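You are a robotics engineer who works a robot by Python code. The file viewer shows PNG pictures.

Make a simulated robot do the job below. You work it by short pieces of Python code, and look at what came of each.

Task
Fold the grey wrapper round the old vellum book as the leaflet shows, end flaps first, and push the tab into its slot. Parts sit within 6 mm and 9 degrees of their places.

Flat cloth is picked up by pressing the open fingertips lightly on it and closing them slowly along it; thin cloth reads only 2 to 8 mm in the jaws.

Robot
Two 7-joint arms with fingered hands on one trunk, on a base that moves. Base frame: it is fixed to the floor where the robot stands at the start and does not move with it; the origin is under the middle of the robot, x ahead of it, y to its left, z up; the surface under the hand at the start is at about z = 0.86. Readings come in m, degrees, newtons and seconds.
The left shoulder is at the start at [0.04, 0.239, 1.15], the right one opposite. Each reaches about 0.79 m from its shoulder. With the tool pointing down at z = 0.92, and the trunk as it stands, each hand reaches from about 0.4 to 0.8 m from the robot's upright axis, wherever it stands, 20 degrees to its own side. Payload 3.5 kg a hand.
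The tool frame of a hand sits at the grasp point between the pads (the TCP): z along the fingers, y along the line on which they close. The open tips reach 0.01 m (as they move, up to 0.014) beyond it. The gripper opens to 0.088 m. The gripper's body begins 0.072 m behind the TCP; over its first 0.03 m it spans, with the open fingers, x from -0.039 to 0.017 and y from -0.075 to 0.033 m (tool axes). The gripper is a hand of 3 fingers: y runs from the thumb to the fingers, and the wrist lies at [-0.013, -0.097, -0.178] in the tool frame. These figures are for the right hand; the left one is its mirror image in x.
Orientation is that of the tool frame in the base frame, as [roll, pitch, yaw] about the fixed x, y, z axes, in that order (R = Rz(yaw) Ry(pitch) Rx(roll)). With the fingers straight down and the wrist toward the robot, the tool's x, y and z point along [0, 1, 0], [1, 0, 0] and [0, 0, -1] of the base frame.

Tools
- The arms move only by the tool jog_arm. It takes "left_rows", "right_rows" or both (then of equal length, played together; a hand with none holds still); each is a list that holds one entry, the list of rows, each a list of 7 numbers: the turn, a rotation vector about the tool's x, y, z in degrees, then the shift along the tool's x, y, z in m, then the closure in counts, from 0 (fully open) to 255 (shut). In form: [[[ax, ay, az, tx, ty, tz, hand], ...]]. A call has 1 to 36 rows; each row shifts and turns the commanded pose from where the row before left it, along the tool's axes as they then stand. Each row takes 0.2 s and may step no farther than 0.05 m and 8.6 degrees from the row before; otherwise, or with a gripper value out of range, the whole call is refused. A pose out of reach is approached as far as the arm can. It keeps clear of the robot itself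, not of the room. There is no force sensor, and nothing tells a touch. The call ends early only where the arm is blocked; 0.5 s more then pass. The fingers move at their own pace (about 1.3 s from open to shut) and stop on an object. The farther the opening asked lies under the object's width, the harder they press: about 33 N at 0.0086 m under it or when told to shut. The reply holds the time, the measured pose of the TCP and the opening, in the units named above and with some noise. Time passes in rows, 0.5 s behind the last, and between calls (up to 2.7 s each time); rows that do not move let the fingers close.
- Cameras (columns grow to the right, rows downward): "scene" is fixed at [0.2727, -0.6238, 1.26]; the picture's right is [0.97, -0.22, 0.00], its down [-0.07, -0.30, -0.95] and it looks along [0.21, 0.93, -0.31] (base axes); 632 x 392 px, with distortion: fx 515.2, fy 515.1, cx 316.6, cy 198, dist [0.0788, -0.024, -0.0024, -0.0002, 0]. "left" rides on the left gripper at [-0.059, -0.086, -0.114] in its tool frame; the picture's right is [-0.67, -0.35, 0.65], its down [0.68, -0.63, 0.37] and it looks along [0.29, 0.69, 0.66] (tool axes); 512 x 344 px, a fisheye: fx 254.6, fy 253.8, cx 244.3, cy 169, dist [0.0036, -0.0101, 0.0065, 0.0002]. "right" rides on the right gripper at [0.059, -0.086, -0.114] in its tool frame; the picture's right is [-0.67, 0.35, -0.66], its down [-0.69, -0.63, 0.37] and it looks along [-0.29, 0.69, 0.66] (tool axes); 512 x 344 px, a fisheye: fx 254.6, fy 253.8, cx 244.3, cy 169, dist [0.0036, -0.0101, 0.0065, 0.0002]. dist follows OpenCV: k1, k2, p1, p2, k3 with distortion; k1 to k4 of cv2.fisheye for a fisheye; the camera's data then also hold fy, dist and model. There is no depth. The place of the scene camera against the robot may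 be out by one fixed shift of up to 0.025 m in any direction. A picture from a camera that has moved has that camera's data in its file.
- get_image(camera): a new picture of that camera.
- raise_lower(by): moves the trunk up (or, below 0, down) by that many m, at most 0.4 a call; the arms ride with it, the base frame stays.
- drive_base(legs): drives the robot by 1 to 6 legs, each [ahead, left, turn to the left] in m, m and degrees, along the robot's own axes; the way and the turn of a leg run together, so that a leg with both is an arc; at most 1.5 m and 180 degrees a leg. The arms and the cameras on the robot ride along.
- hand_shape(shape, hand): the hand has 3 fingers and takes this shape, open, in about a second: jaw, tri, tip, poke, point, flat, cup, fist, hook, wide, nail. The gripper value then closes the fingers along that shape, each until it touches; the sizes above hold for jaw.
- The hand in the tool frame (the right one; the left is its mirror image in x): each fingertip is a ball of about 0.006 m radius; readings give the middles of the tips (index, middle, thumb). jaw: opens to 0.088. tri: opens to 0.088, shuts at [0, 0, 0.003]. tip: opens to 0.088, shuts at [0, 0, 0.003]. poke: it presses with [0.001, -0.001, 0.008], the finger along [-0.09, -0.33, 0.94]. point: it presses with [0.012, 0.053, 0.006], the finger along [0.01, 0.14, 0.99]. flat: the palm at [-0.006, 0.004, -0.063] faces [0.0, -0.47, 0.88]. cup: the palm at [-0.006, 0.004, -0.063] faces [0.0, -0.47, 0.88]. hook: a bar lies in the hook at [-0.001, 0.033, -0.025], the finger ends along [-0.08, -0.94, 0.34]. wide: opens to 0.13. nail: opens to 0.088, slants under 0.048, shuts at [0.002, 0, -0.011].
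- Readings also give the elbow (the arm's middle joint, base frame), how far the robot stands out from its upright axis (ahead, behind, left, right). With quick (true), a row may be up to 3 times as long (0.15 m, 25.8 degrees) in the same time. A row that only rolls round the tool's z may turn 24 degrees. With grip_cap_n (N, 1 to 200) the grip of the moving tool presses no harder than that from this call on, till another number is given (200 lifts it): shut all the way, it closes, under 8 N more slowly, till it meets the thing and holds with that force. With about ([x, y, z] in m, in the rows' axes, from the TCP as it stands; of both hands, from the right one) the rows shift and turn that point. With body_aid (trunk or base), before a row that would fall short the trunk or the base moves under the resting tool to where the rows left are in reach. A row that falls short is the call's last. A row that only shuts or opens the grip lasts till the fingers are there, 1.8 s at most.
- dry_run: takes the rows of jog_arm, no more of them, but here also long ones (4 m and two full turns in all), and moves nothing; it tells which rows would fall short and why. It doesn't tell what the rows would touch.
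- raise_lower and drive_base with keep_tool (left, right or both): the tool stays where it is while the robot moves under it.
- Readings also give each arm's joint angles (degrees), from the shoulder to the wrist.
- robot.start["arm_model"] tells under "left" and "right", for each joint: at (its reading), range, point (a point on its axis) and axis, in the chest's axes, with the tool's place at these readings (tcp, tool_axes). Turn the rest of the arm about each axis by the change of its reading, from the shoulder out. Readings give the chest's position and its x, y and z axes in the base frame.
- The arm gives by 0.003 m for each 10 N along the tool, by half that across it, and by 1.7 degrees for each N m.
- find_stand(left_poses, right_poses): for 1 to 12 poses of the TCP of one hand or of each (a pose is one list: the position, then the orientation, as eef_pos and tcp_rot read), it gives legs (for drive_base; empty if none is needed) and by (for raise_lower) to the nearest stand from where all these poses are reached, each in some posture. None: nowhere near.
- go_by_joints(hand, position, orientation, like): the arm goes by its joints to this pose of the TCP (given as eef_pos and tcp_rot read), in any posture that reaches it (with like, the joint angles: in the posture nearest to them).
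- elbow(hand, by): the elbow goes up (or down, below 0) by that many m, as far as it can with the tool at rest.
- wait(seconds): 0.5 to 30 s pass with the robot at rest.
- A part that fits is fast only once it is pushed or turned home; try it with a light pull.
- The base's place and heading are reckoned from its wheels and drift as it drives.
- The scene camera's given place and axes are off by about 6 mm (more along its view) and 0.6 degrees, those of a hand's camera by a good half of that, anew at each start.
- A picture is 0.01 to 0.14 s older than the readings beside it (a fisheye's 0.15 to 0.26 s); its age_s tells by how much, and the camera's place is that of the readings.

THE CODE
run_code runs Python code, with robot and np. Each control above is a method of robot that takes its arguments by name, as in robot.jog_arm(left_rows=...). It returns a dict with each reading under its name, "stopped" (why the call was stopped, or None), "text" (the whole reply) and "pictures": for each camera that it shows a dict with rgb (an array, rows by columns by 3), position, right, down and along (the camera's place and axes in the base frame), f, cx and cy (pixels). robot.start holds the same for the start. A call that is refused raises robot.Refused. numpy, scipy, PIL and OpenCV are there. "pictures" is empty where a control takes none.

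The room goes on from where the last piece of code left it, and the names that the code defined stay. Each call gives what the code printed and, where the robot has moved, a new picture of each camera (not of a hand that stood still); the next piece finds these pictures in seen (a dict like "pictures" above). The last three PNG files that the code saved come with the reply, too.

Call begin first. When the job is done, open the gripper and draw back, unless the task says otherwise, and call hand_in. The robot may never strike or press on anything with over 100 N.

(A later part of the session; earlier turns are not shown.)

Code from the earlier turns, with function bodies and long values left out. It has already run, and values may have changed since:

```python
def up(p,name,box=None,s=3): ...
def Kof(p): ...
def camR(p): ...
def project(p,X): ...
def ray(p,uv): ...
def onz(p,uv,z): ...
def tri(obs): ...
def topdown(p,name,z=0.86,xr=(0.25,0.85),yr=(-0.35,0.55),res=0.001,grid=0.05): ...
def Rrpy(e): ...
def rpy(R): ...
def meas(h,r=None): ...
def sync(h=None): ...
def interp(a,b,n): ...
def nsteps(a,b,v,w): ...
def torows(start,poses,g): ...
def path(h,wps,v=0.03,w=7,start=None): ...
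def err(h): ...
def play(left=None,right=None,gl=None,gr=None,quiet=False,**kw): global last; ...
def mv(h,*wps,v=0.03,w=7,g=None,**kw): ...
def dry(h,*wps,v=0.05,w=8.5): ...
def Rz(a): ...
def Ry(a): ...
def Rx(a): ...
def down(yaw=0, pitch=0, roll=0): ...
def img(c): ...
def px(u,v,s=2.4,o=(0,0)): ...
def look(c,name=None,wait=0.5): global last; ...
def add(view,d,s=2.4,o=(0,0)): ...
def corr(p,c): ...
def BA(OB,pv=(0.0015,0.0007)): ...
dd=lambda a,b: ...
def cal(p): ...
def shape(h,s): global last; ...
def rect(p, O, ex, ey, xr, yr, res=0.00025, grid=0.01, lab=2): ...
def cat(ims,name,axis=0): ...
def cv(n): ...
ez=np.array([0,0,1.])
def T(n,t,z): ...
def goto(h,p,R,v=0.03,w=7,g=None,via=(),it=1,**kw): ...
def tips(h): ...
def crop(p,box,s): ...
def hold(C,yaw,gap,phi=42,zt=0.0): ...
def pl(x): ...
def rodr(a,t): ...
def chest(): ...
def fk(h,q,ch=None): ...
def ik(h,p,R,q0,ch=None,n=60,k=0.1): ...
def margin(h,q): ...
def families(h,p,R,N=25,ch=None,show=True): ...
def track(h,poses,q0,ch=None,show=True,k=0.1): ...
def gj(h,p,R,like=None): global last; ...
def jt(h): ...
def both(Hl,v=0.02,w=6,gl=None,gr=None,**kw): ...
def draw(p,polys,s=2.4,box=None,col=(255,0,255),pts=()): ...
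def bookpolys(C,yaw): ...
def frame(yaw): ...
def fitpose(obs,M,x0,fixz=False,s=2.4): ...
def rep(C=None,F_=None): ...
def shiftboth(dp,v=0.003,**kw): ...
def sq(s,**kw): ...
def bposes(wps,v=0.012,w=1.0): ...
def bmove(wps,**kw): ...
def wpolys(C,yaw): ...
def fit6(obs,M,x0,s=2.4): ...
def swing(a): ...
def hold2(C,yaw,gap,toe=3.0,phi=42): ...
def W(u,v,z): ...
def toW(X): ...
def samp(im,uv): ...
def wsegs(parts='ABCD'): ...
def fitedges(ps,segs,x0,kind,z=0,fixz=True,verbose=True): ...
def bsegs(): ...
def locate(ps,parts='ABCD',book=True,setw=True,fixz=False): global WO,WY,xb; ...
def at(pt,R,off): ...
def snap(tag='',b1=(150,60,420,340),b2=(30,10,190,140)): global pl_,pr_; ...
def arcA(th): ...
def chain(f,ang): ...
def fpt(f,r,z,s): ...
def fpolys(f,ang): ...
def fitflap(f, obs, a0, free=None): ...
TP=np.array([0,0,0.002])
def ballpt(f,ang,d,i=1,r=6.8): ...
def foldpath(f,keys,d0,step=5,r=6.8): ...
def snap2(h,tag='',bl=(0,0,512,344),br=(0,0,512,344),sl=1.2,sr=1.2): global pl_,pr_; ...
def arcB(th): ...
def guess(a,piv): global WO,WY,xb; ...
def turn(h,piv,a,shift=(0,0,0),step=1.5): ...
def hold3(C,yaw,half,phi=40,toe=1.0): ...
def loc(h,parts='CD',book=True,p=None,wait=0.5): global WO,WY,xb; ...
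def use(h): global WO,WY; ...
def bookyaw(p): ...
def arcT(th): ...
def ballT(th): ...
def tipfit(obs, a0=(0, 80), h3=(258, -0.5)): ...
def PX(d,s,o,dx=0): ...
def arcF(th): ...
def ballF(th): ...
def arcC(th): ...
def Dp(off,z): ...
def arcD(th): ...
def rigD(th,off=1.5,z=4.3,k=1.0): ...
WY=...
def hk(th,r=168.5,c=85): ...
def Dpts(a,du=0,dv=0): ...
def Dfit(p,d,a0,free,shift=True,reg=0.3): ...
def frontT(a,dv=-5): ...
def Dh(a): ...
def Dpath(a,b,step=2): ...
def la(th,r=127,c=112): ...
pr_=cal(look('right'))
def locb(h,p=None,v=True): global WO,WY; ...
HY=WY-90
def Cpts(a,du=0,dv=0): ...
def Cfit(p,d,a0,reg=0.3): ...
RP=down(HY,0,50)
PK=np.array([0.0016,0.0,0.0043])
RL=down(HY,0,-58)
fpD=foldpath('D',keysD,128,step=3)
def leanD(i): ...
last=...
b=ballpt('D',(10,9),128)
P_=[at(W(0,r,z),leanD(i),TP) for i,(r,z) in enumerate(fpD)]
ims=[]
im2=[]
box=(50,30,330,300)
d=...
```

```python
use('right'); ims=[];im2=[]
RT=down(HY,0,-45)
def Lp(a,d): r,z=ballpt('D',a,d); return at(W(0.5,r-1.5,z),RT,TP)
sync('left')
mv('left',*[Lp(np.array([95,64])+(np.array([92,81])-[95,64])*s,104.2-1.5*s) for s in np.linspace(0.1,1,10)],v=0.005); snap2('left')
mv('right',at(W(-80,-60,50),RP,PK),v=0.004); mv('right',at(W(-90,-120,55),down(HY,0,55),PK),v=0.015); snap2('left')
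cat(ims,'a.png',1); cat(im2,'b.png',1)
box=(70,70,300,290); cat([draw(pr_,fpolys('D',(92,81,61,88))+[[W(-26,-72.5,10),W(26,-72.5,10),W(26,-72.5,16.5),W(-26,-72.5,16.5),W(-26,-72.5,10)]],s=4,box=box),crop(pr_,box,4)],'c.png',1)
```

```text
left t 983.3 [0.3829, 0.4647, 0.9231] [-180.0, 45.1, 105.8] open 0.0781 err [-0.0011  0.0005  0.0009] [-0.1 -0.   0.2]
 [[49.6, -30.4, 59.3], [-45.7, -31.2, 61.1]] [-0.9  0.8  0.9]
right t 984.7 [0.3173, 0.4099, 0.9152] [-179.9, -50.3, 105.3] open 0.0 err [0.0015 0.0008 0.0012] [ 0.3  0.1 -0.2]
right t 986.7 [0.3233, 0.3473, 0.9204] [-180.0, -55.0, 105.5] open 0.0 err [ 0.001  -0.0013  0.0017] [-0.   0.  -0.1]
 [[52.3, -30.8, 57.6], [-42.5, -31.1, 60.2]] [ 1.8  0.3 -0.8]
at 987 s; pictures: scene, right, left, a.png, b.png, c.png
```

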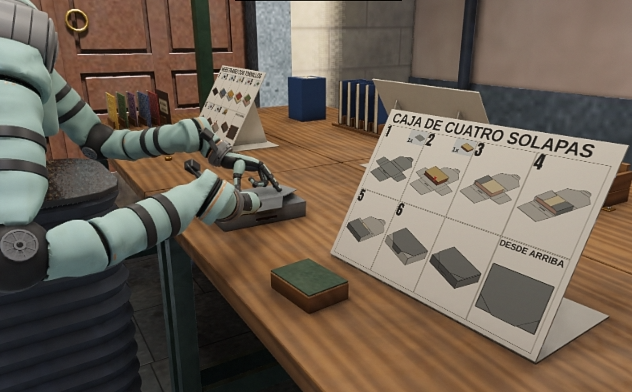

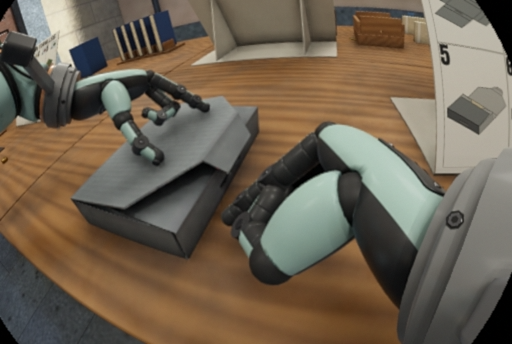

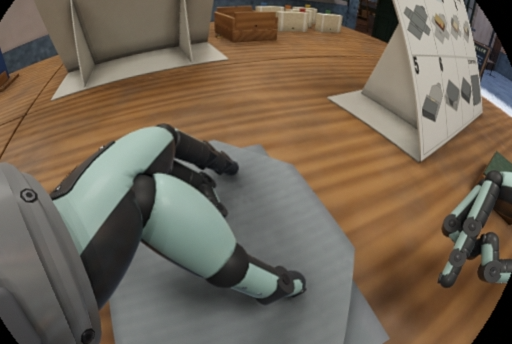

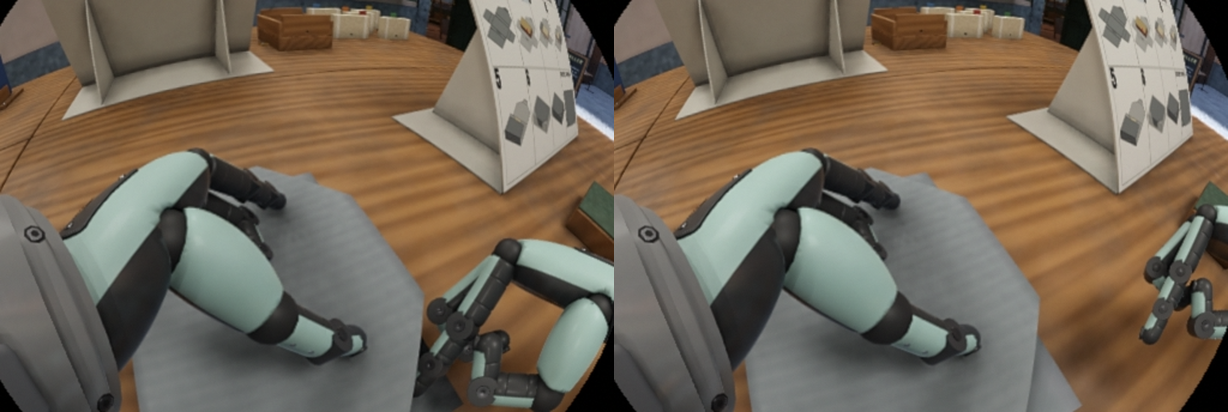

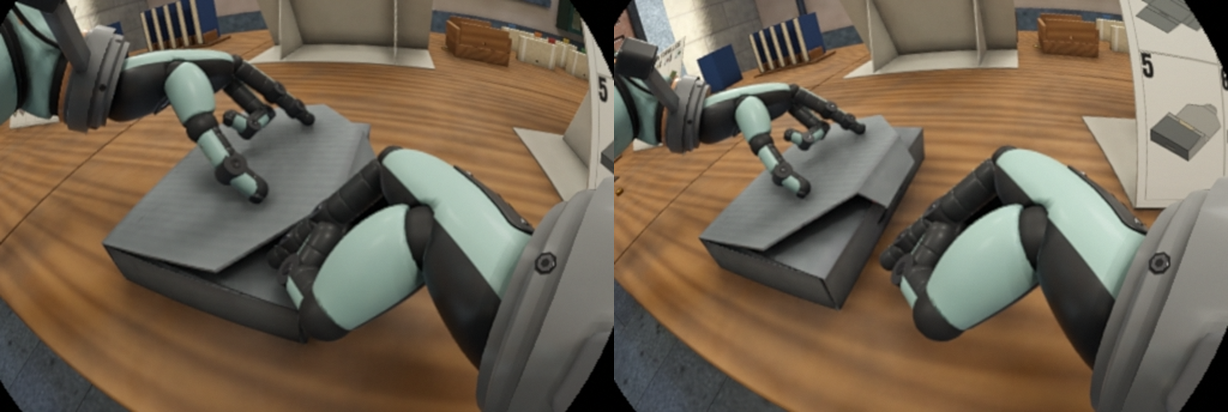

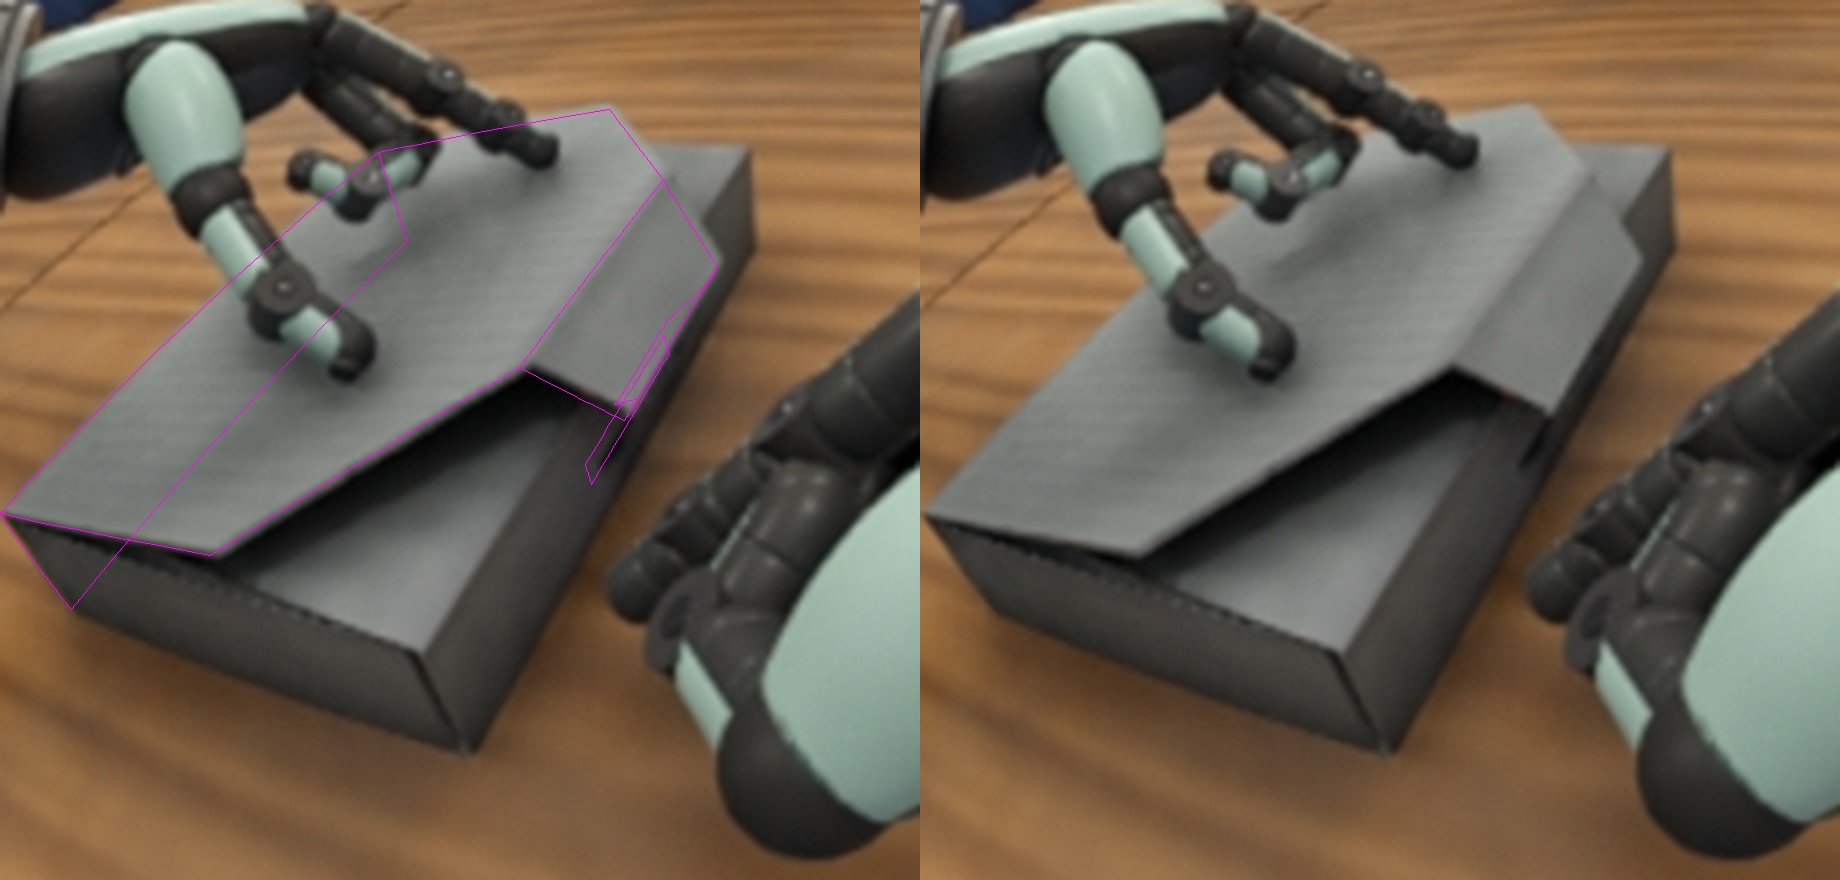

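```python
use('right'); ims=[];im2=[]
mv('left',at(W(0.5,-31.5,53),RT,TP),at(W(0.5,-31.5,48.5),RT,TP),v=0.003)
goto('right',*at(W(-60,-125,40),down(HY,15,45),PK),v=0.015); snap2('left',sl=1.8,sr=1.8)
cat([ims[0],im2[0]],'a.png',1)
SL=[[W(-26,-72.5,10),W(26,-72.5,10),W(26,-72.5,16.5),W(-26,-72.5,16.5),W(-26,-72.5,10)]]
box=(50,90,280,320); cat([draw(pr_,fpolys('D',(92,86.5,61,88))+SL,s=4,box=box),crop(pr_,box,4)],'c.png',1)
print('cam',toW(pr_['position']))
```

```text
left t 990.7 [0.3834, 0.4639, 0.9127] [-179.9, 44.9, 106.0] open 0.078 err [-0.0007  0.0001  0.0003] [0.1 0.1 0.3]
right t 992.4 [0.3513, 0.3509, 0.9044] [164.8, -44.7, 105.8] open 0.0 err [-0.0001 -0.001   0.0001] [-0.3 -0.2  0.1]
 [[50.2, -30.6, 47.9], [-45.4, -31.2, 51.2]] [-0.3  0.9 -0.7]
cam [-171.7 -150.9  146.8]
at 993 s; pictures: scene, right, left, a.png, c.png
```

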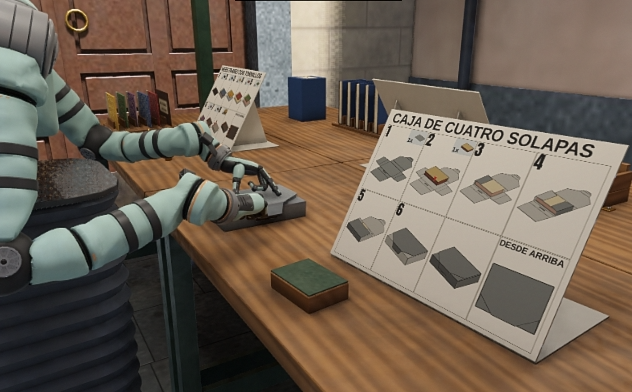

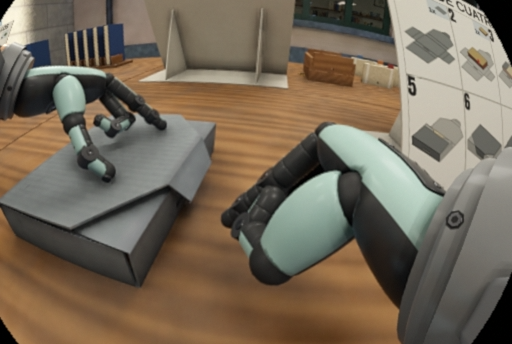

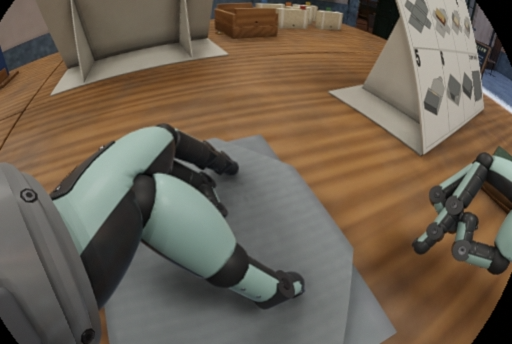

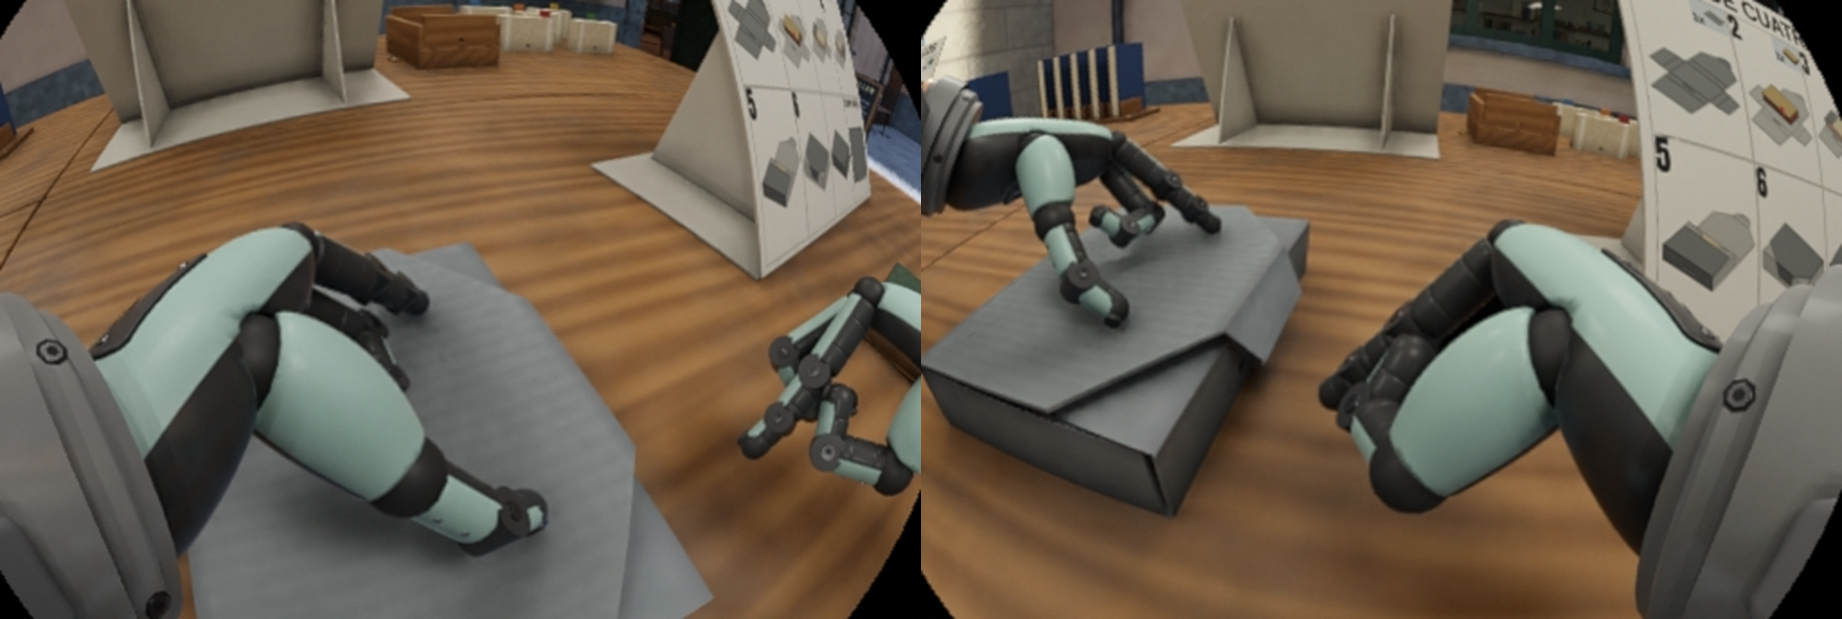

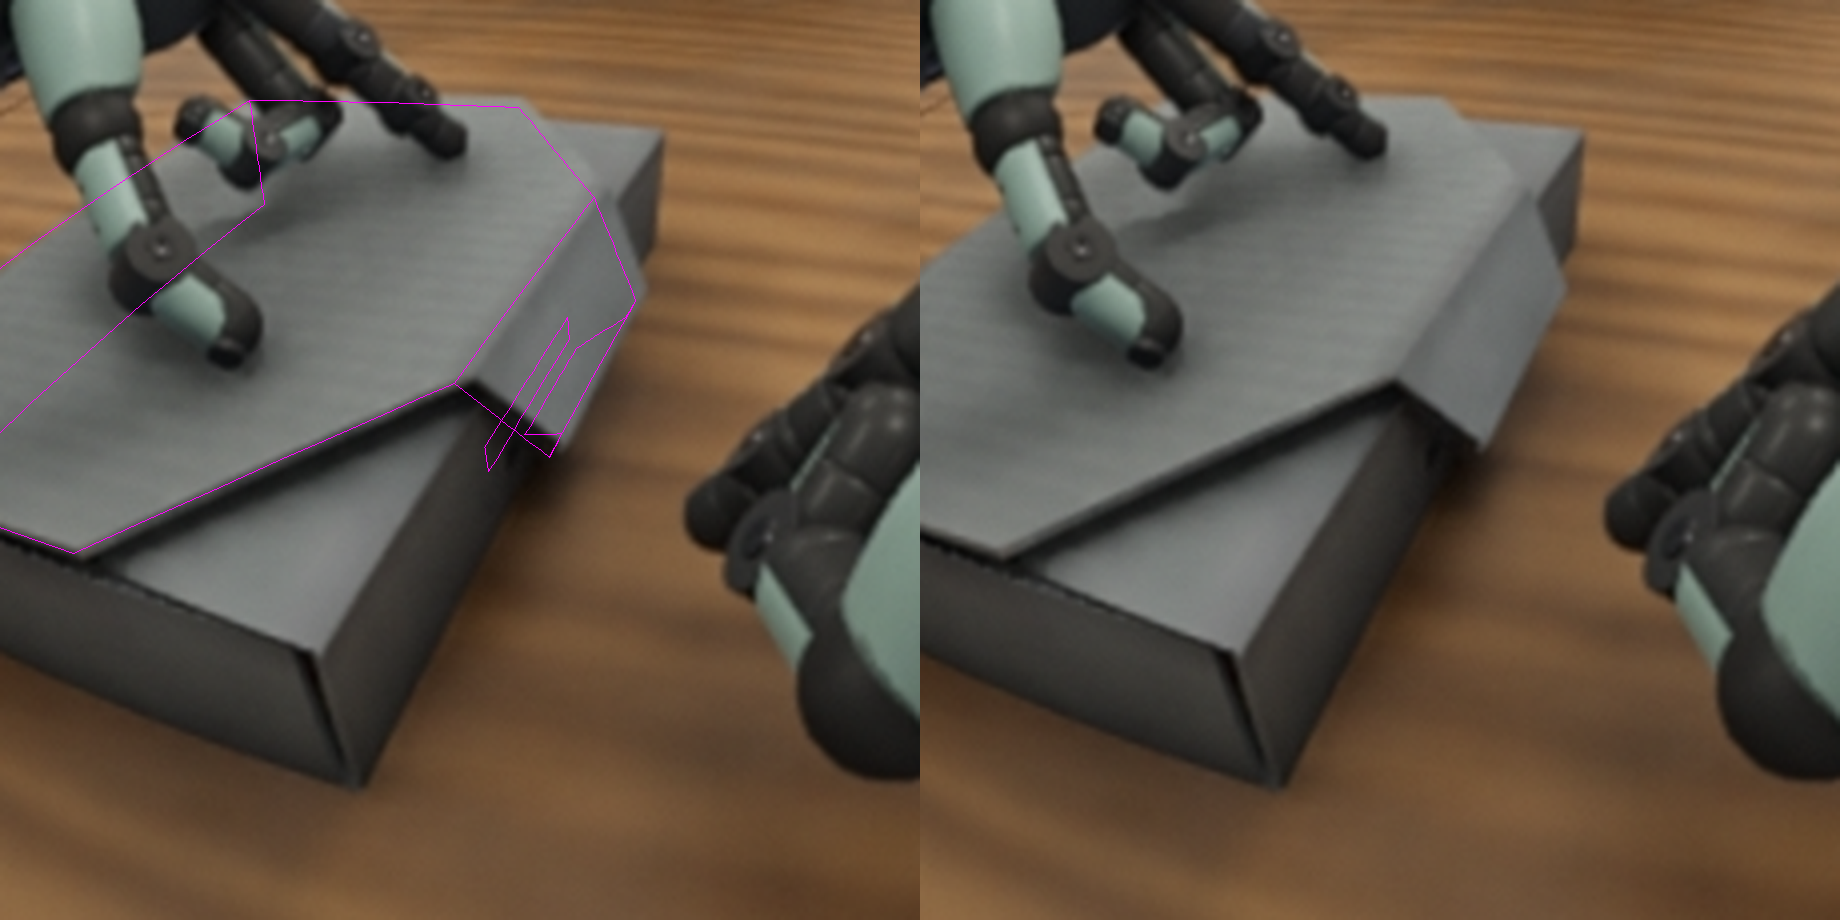

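```python
use('right')
for yw,pt,rl in ((30,45,5),(25,40,15),(35,40,10)):
    RV=down(HY+yw,pt,rl); p,R=at(W(0,-112,30),RV,PK)
    print((yw,pt,rl),dry('right',at(W(-30,-135,50),RV,PK),(p,R),at(W(0,-82,22),RV,PK)))
    print(' wrist',toW(p+R@np.array([-.013,-.097,-.178])),'cam',toW(p+R@np.array([.059,-.086,-.114])),'body',[toW(p+R@np.array([x,-.075,-.072])) for x in (-.039,.017)])
print(last['right_joint angles'],toW(last['right_elbow']))
```

```text
(30, 45, 5) every row is in reach
right fingertips at the last pose, as now bent (base frame): [[0.396, 0.412, 0.885], [0.384, 0.381, 0.913], [0.377, 0.394, 0.91]]
 wrist [-161.1 -227.9   88.8] cam [-152.7 -136.4   57.8] body [array([ -72.4, -200.6,   27.4]), array([-100.3, -152.3,   32.3])]
(25, 40, 15) every row is in reach
right fingertips at the last pose, as now bent (base frame): [[0.396, 0.412, 0.885], [0.386, 0.38, 0.913], [0.38, 0.393, 0.912]]
 wrist [-159.1 -223.8  100.9] cam [-148.2 -130.    79. ] body [array([ -78.8, -195. ,   29.4]), array([-101.7, -145.9,   43.9])]
(35, 40, 10) every row is in reach
right fingertips at the last pose, as now bent (base frame): [[0.396, 0.411, 0.886], [0.391, 0.38, 0.915], [0.383, 0.392, 0.913]]
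 wrist [-140.9 -244.6  103.6] cam [-145.2 -152.1   74.8] body [array([ -63.3, -207.3,   33. ]), array([ -94.9, -162.1,   42.8])]
[-15.9, 21.6, -4.2, 121.6, 52.4, -44.8, 40.4] [-475.8 -305.6  114. ]
at 995 s; pictures: scene
```

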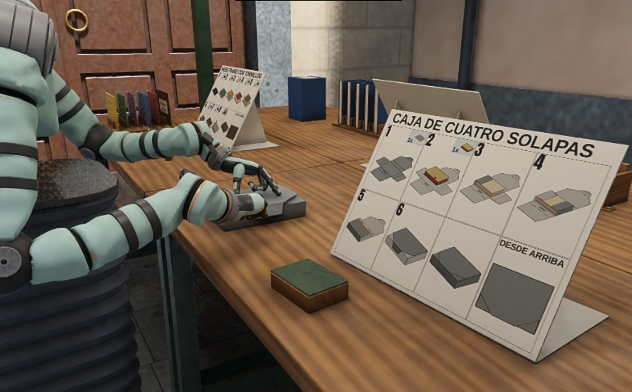

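```python
use('right'); ims=[];im2=[]
RV=down(HY+30,45,5)
mv('right',at(W(-30,-135,55),RV,PK),v=0.02,w=6); goto('right',*at(W(0,-114,32),RV,PK),v=0.01); snap2('right',sl=1.8,sr=1.8)
cat([ims[0],im2[0]],'a.png',1)
uv=project(pr_,W(-10,-80,20))[0]; print(uv); c0=uv.astype(int)
box=(c0[0]-70,c0[1]-60,c0[0]+60,c0[1]+70); cat([draw(pr_,fpolys('D',(92,86.5,61,88))+SL,s=7,box=box),crop(pr_,box,7)],'c.png',1)
print('cam',toW(pr_['position']),box,toW(tips('left')).tolist())
```

```text
right t 998.9 [0.3833, 0.3519, 0.9199] [134.9, -4.8, 135.6] open 0.0 err [ 0.0012  0.0009 -0.0005] [-0.1 -0.2 -0. ]
right t 1001.1 [0.4048, 0.3791, 0.8977] [134.8, -4.9, 135.6] open 0.0 err [-0.0006 -0.0002  0.0003] [ 0.1 -0.2 -0. ]
 [[-1.5, -114.0, 33.7], [-25.9, -128.5, 57.4]] [-0.6 -0.   0.3]
[171.49473855 195.32539123]
cam [-152.8 -137.3   60.7] (np.int64(101), np.int64(135), np.int64(231), np.int64(265)) [[50.1, -30.7, 48.1], [-2.8, 3.5, 72.7], [-44.9, -31.4, 49.9]]
at 1001 s; pictures: scene, right, a.png, c.png
```

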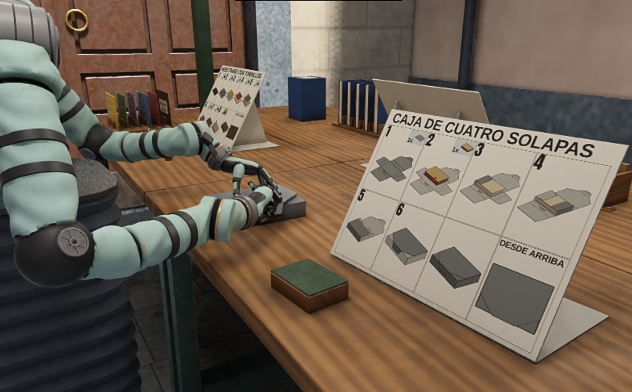

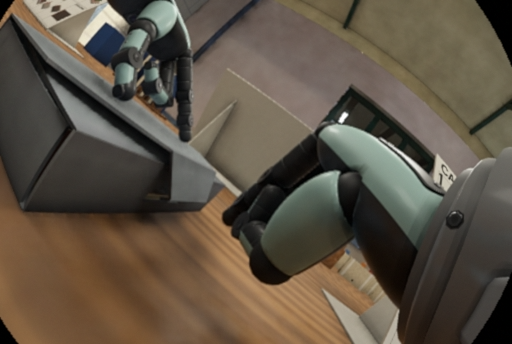

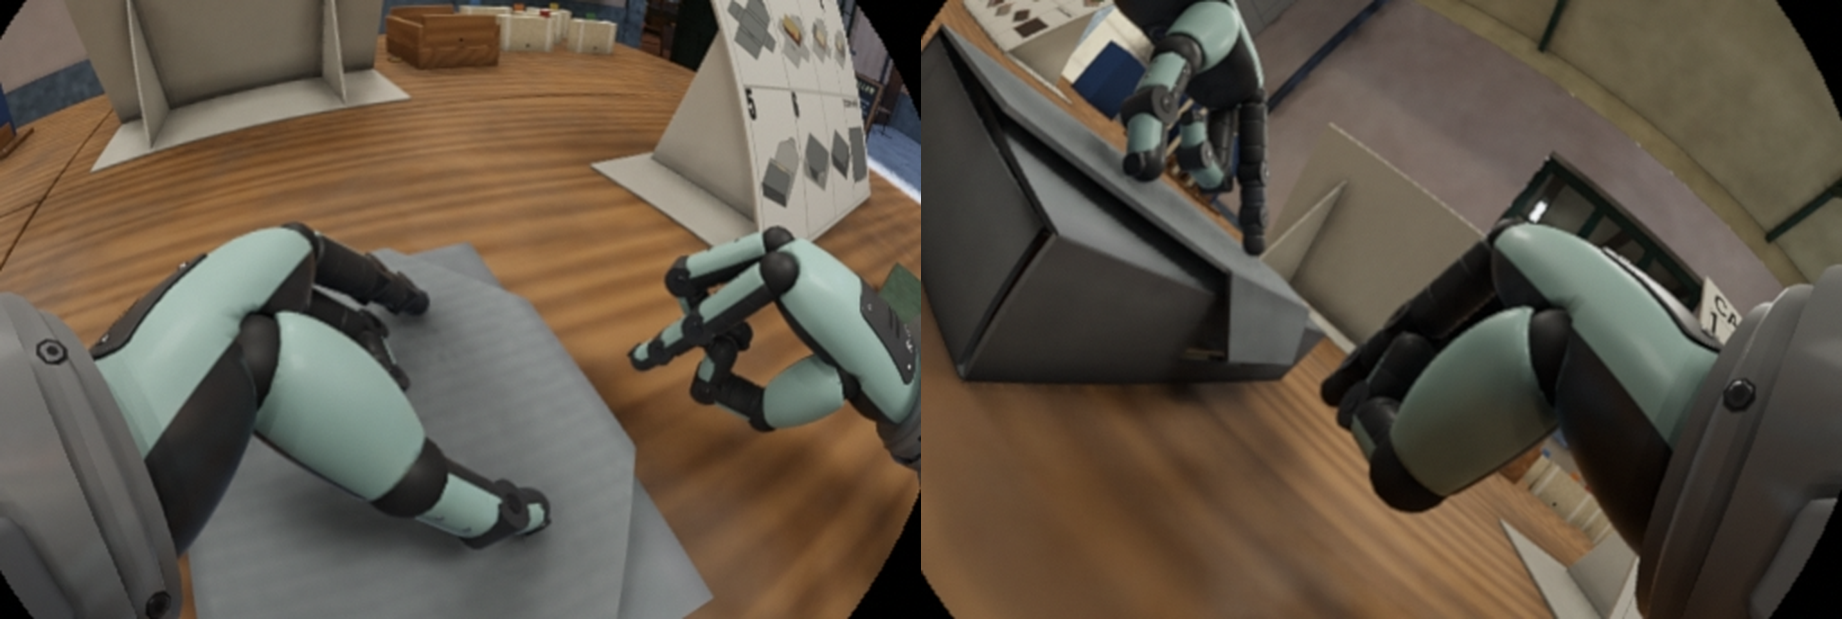

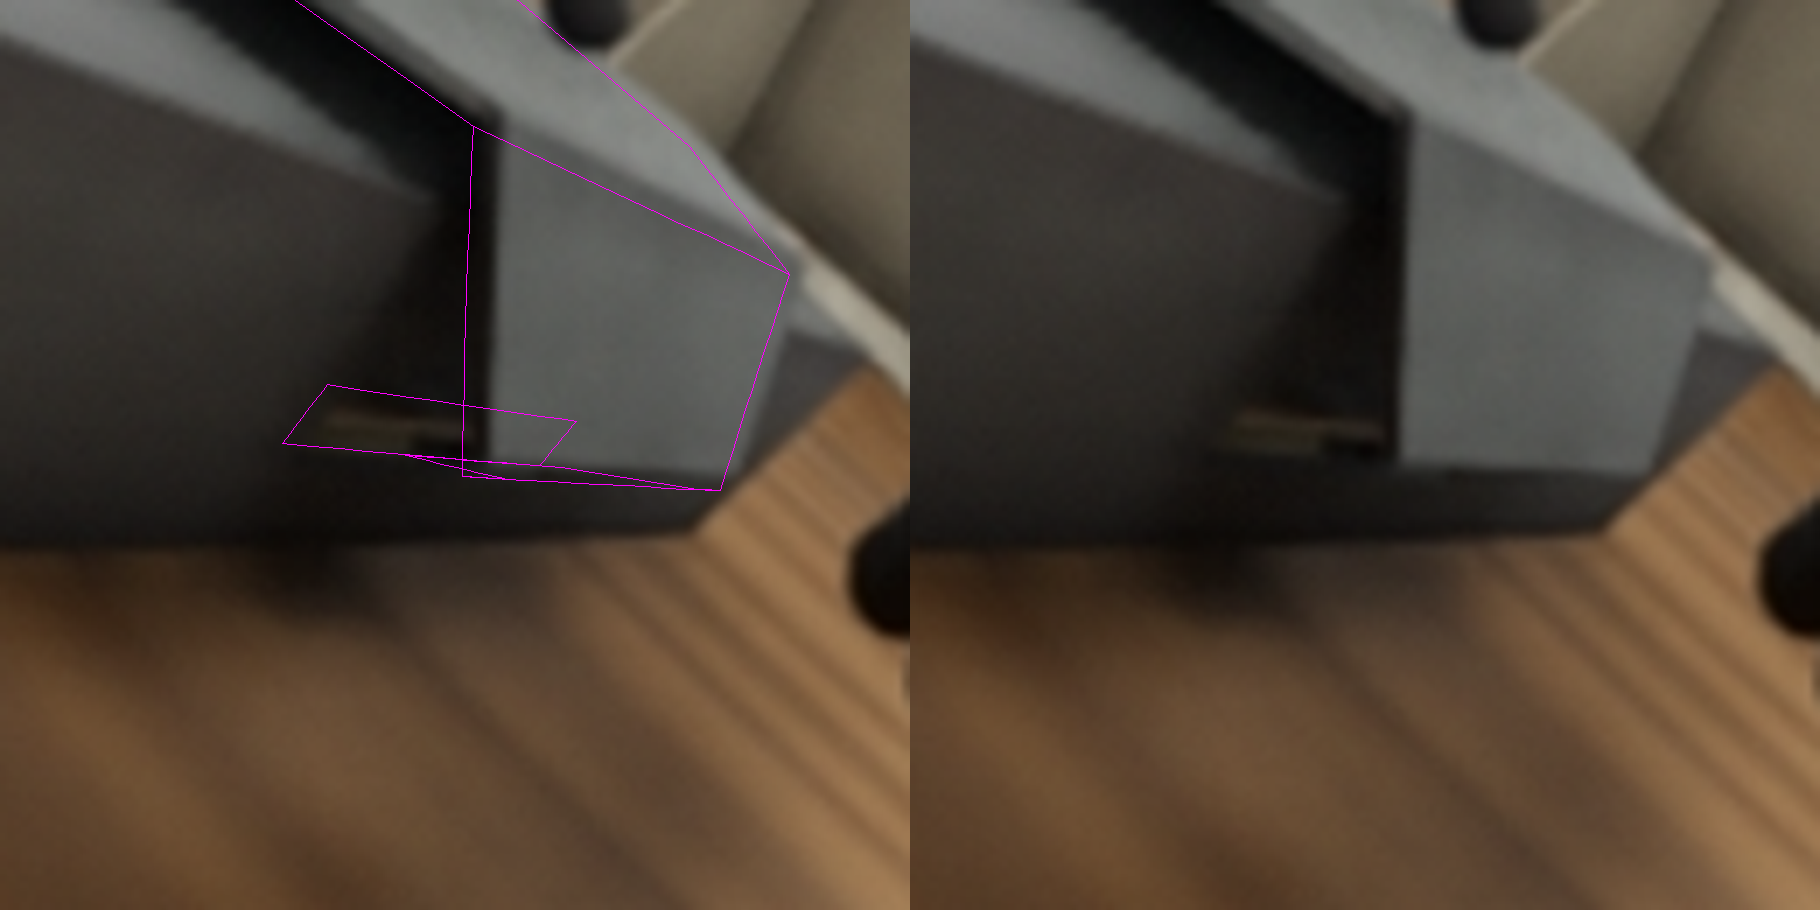

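```python
def bright(p,g=0.45):
    q=dict(p); q['rgb']=(255*(np.asarray(p['rgb'],float)/255)**g*1.25).clip(0,255); return q
def avg(h,n=4):
    ps=[cal(look(h,wait=0)) for i in range(n)]; q=dict(ps[-1]); q['rgb']=np.mean([np.asarray(p['rgb'],float) for p in ps],0); return q
def side(p,u=-24):
    F_=frame(WY); return rect(bright(p),W(u,0,0),-F_[:,1],ez,(0.045,0.115),(-0.006,0.058),res=0.00008,grid=0.005)
pa=avg('right'); cat([side(pa,-24),side(pa,-38)],'a.png',1)
```

```text
at 1003 s; pictures: a.png
```

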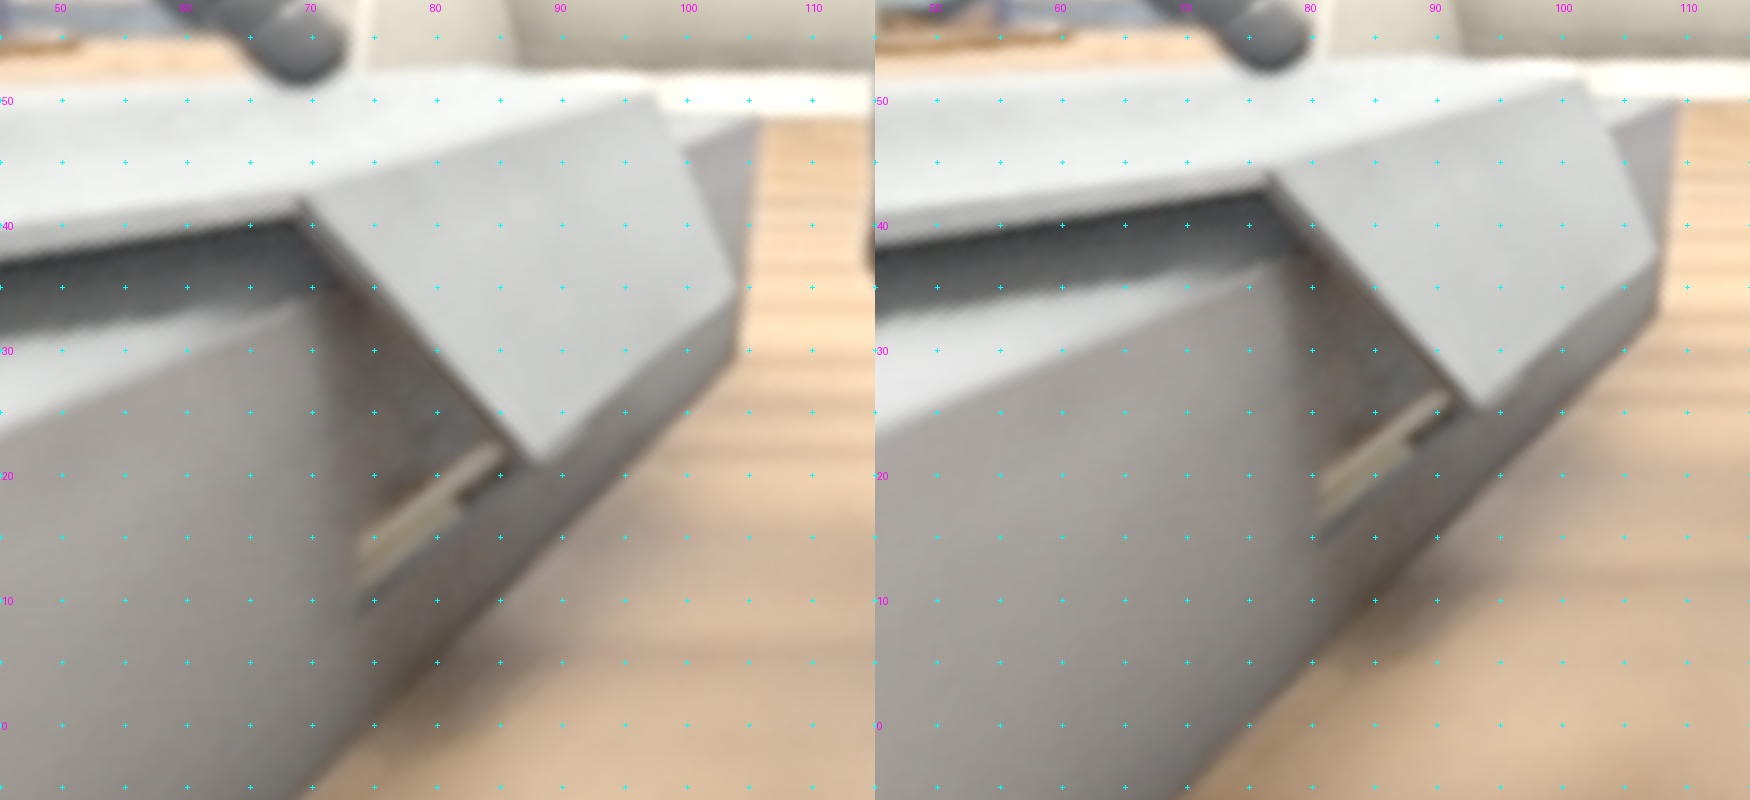

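```python
use('right')
mv('left',at(W(0.5,-31.5,45.7),RT,TP),v=0.002); last=robot.wait(seconds=0.5); print(toW(tips('left')).tolist())
pa=avg('right'); cat([side(pa,-24),side(pa,-38)],'a.png',1)
```

```text
left t 1006.1 [0.3829, 0.4647, 0.9101] [-179.9, 44.9, 105.9] open 0.0779 err [-0.0012  0.0009  0.0005] [0.1 0.1 0.2]
[[49.5, -30.3, 46.1], [-3.4, 3.9, 70.7], [-45.2, -29.9, 48.2]]
at 1007 s; pictures: scene, a.png
```

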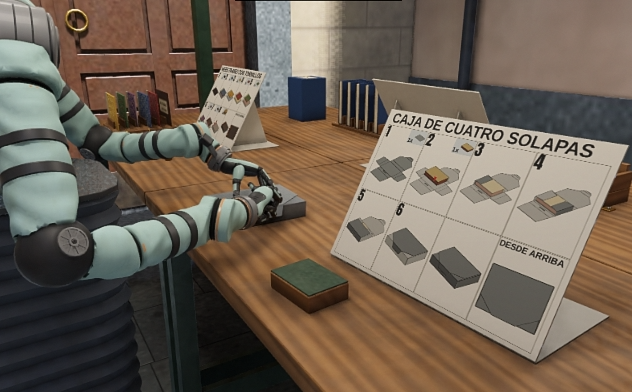

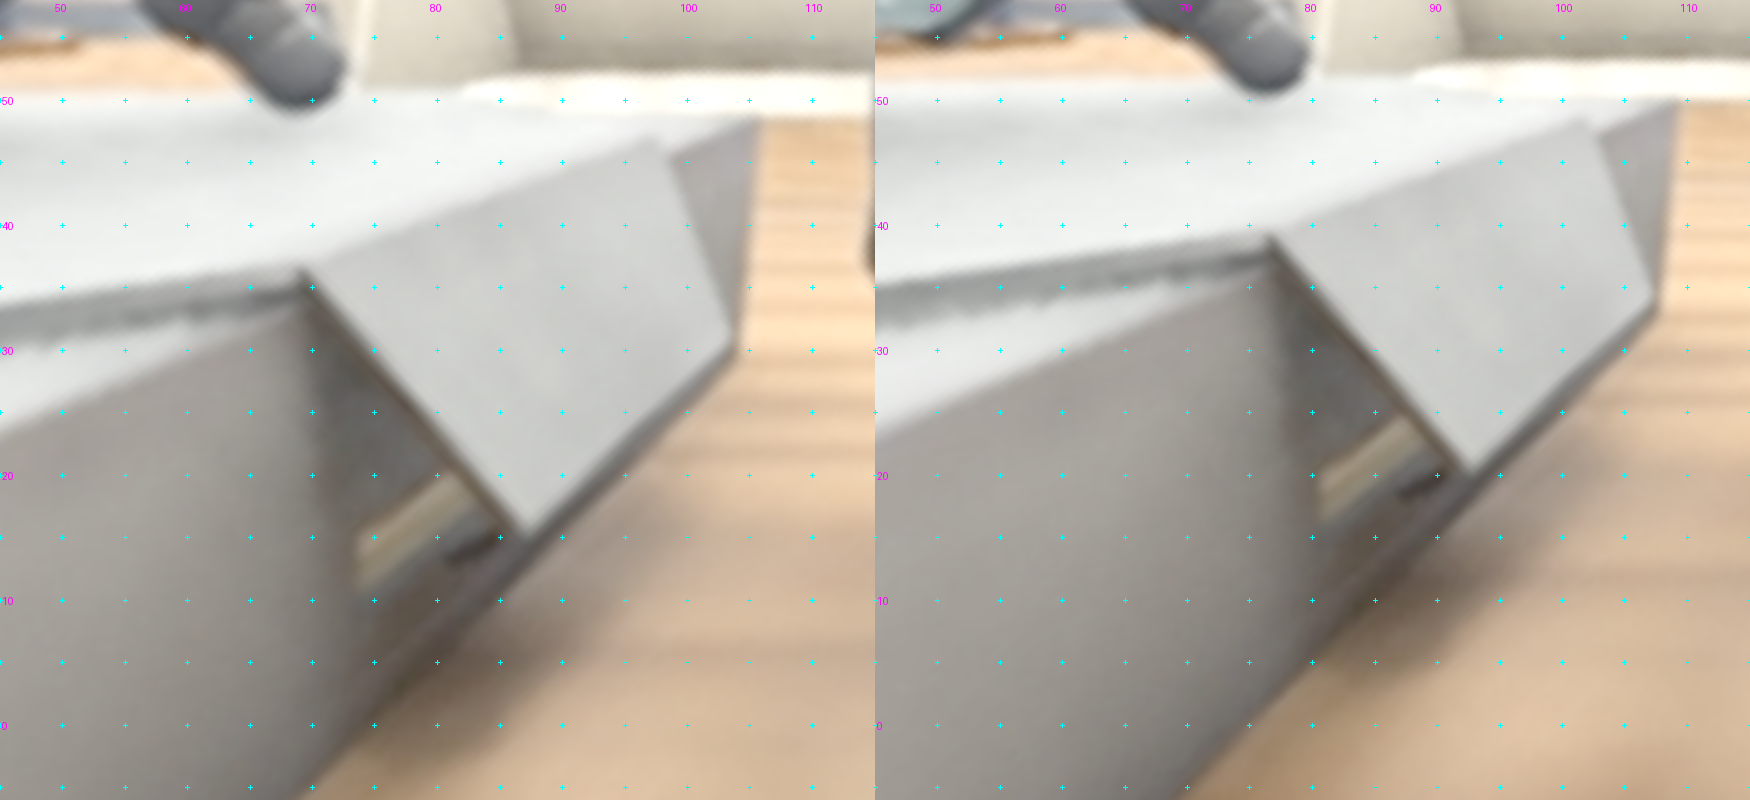

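```python
use('right')
mv('left',at(W(0.5,-31.5,46.5),RT,TP),v=0.002)
def Fb(phi,h3=(-77.5,40),s=17):
    t=np.radians(phi); return at(W(2,h3[0]-s*np.cos(t)-6.8*np.sin(t),h3[1]-s*np.sin(t)+6.8*np.cos(t)),RV,PK)
print([toW(Fb(f)[0]+RV@PK).tolist() for f in (50,60,70,80,90,97)])
goto('right',*Fb(45),v=0.005); p1=avg('right',3); print(toW(tips('right'))[0])
mv('right',Fb(55),Fb(62),Fb(68),v=0.0015); p2=avg('right',3); print(toW(tips('right'))[0])
cat([side(p1,-24),side(p2,-24)],'a.png',1)
```

```text
left t 1009.4 [0.3828, 0.4646, 0.9105] [-179.9, 44.9, 105.9] open 0.078 err [-0.0013  0.0008  0.0001] [0.1 0.1 0.2]
[[2.0, -93.6, 31.3], [2.0, -91.9, 28.7], [2.0, -89.7, 26.4], [2.0, -87.1, 24.4], [2.0, -84.3, 23.0], [2.0, -82.2, 22.3]]
right t 1011.7 [0.4009, 0.3978, 0.8994] [134.9, -5.1, 135.7] open 0.0 err [-0.0011 -0.001   0.0012] [0.1 0.  0.1]
[ -0.3 -95.   35.4]
right t 1013.6 [0.402, 0.4024, 0.8924] [134.9, -5.1, 135.7] open 0.0 err [ 0.0011 -0.0004  0.0002] [0.1 0.  0.1]
[  2.  -90.8  28.4]
at 1014 s; pictures: scene, right, a.png
```

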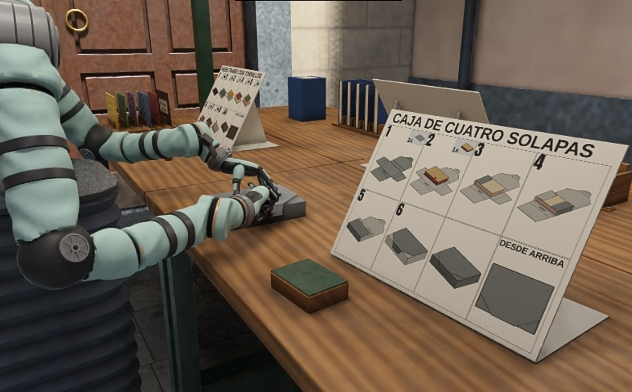

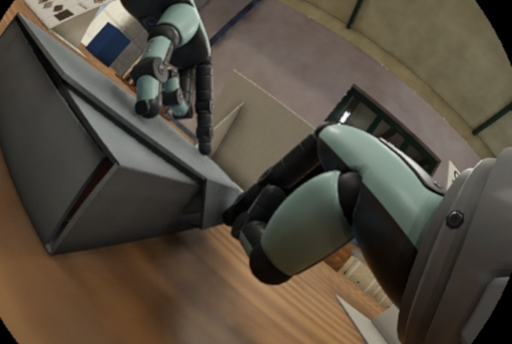

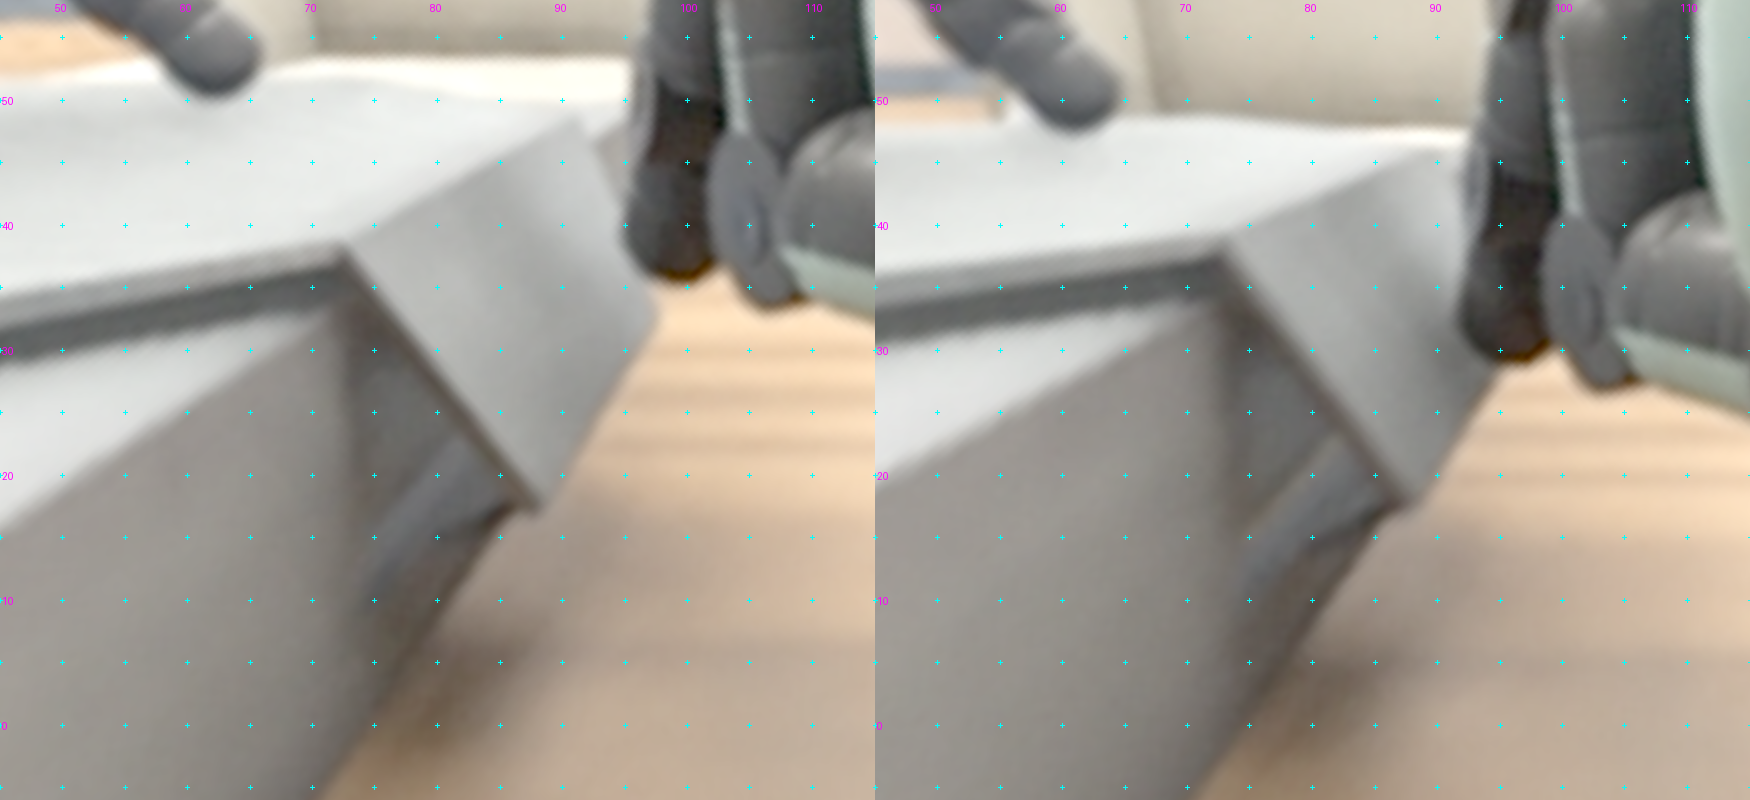

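```python
use('right')
mv('right',Fb(74),Fb(80),v=0.0015); p1=avg('right',3); print(toW(tips('right'))[0])
mv('right',Fb(85),Fb(90),v=0.0015); p2=avg('right',3); print(toW(tips('right'))[0])
cat([side(p1,-24),side(p2,-24)],'a.png',1)
```

```text
right t 1017.0 [0.4013, 0.4059, 0.89] [134.9, -5.1, 135.7] open 0.0 err [0.0012 0.0002 0.0002] [0.1 0.  0.1]
[  2.2 -88.6  26.1]
right t 1018.2 [0.3991, 0.4083, 0.8896] [134.9, -5.1, 135.7] open 0.0 err [-0.0002 -0.0002  0.0012] [0.1 0.  0.1]
[  1.3 -83.9  26.4]
at 1018 s; pictures: scene, right, left, a.png
```

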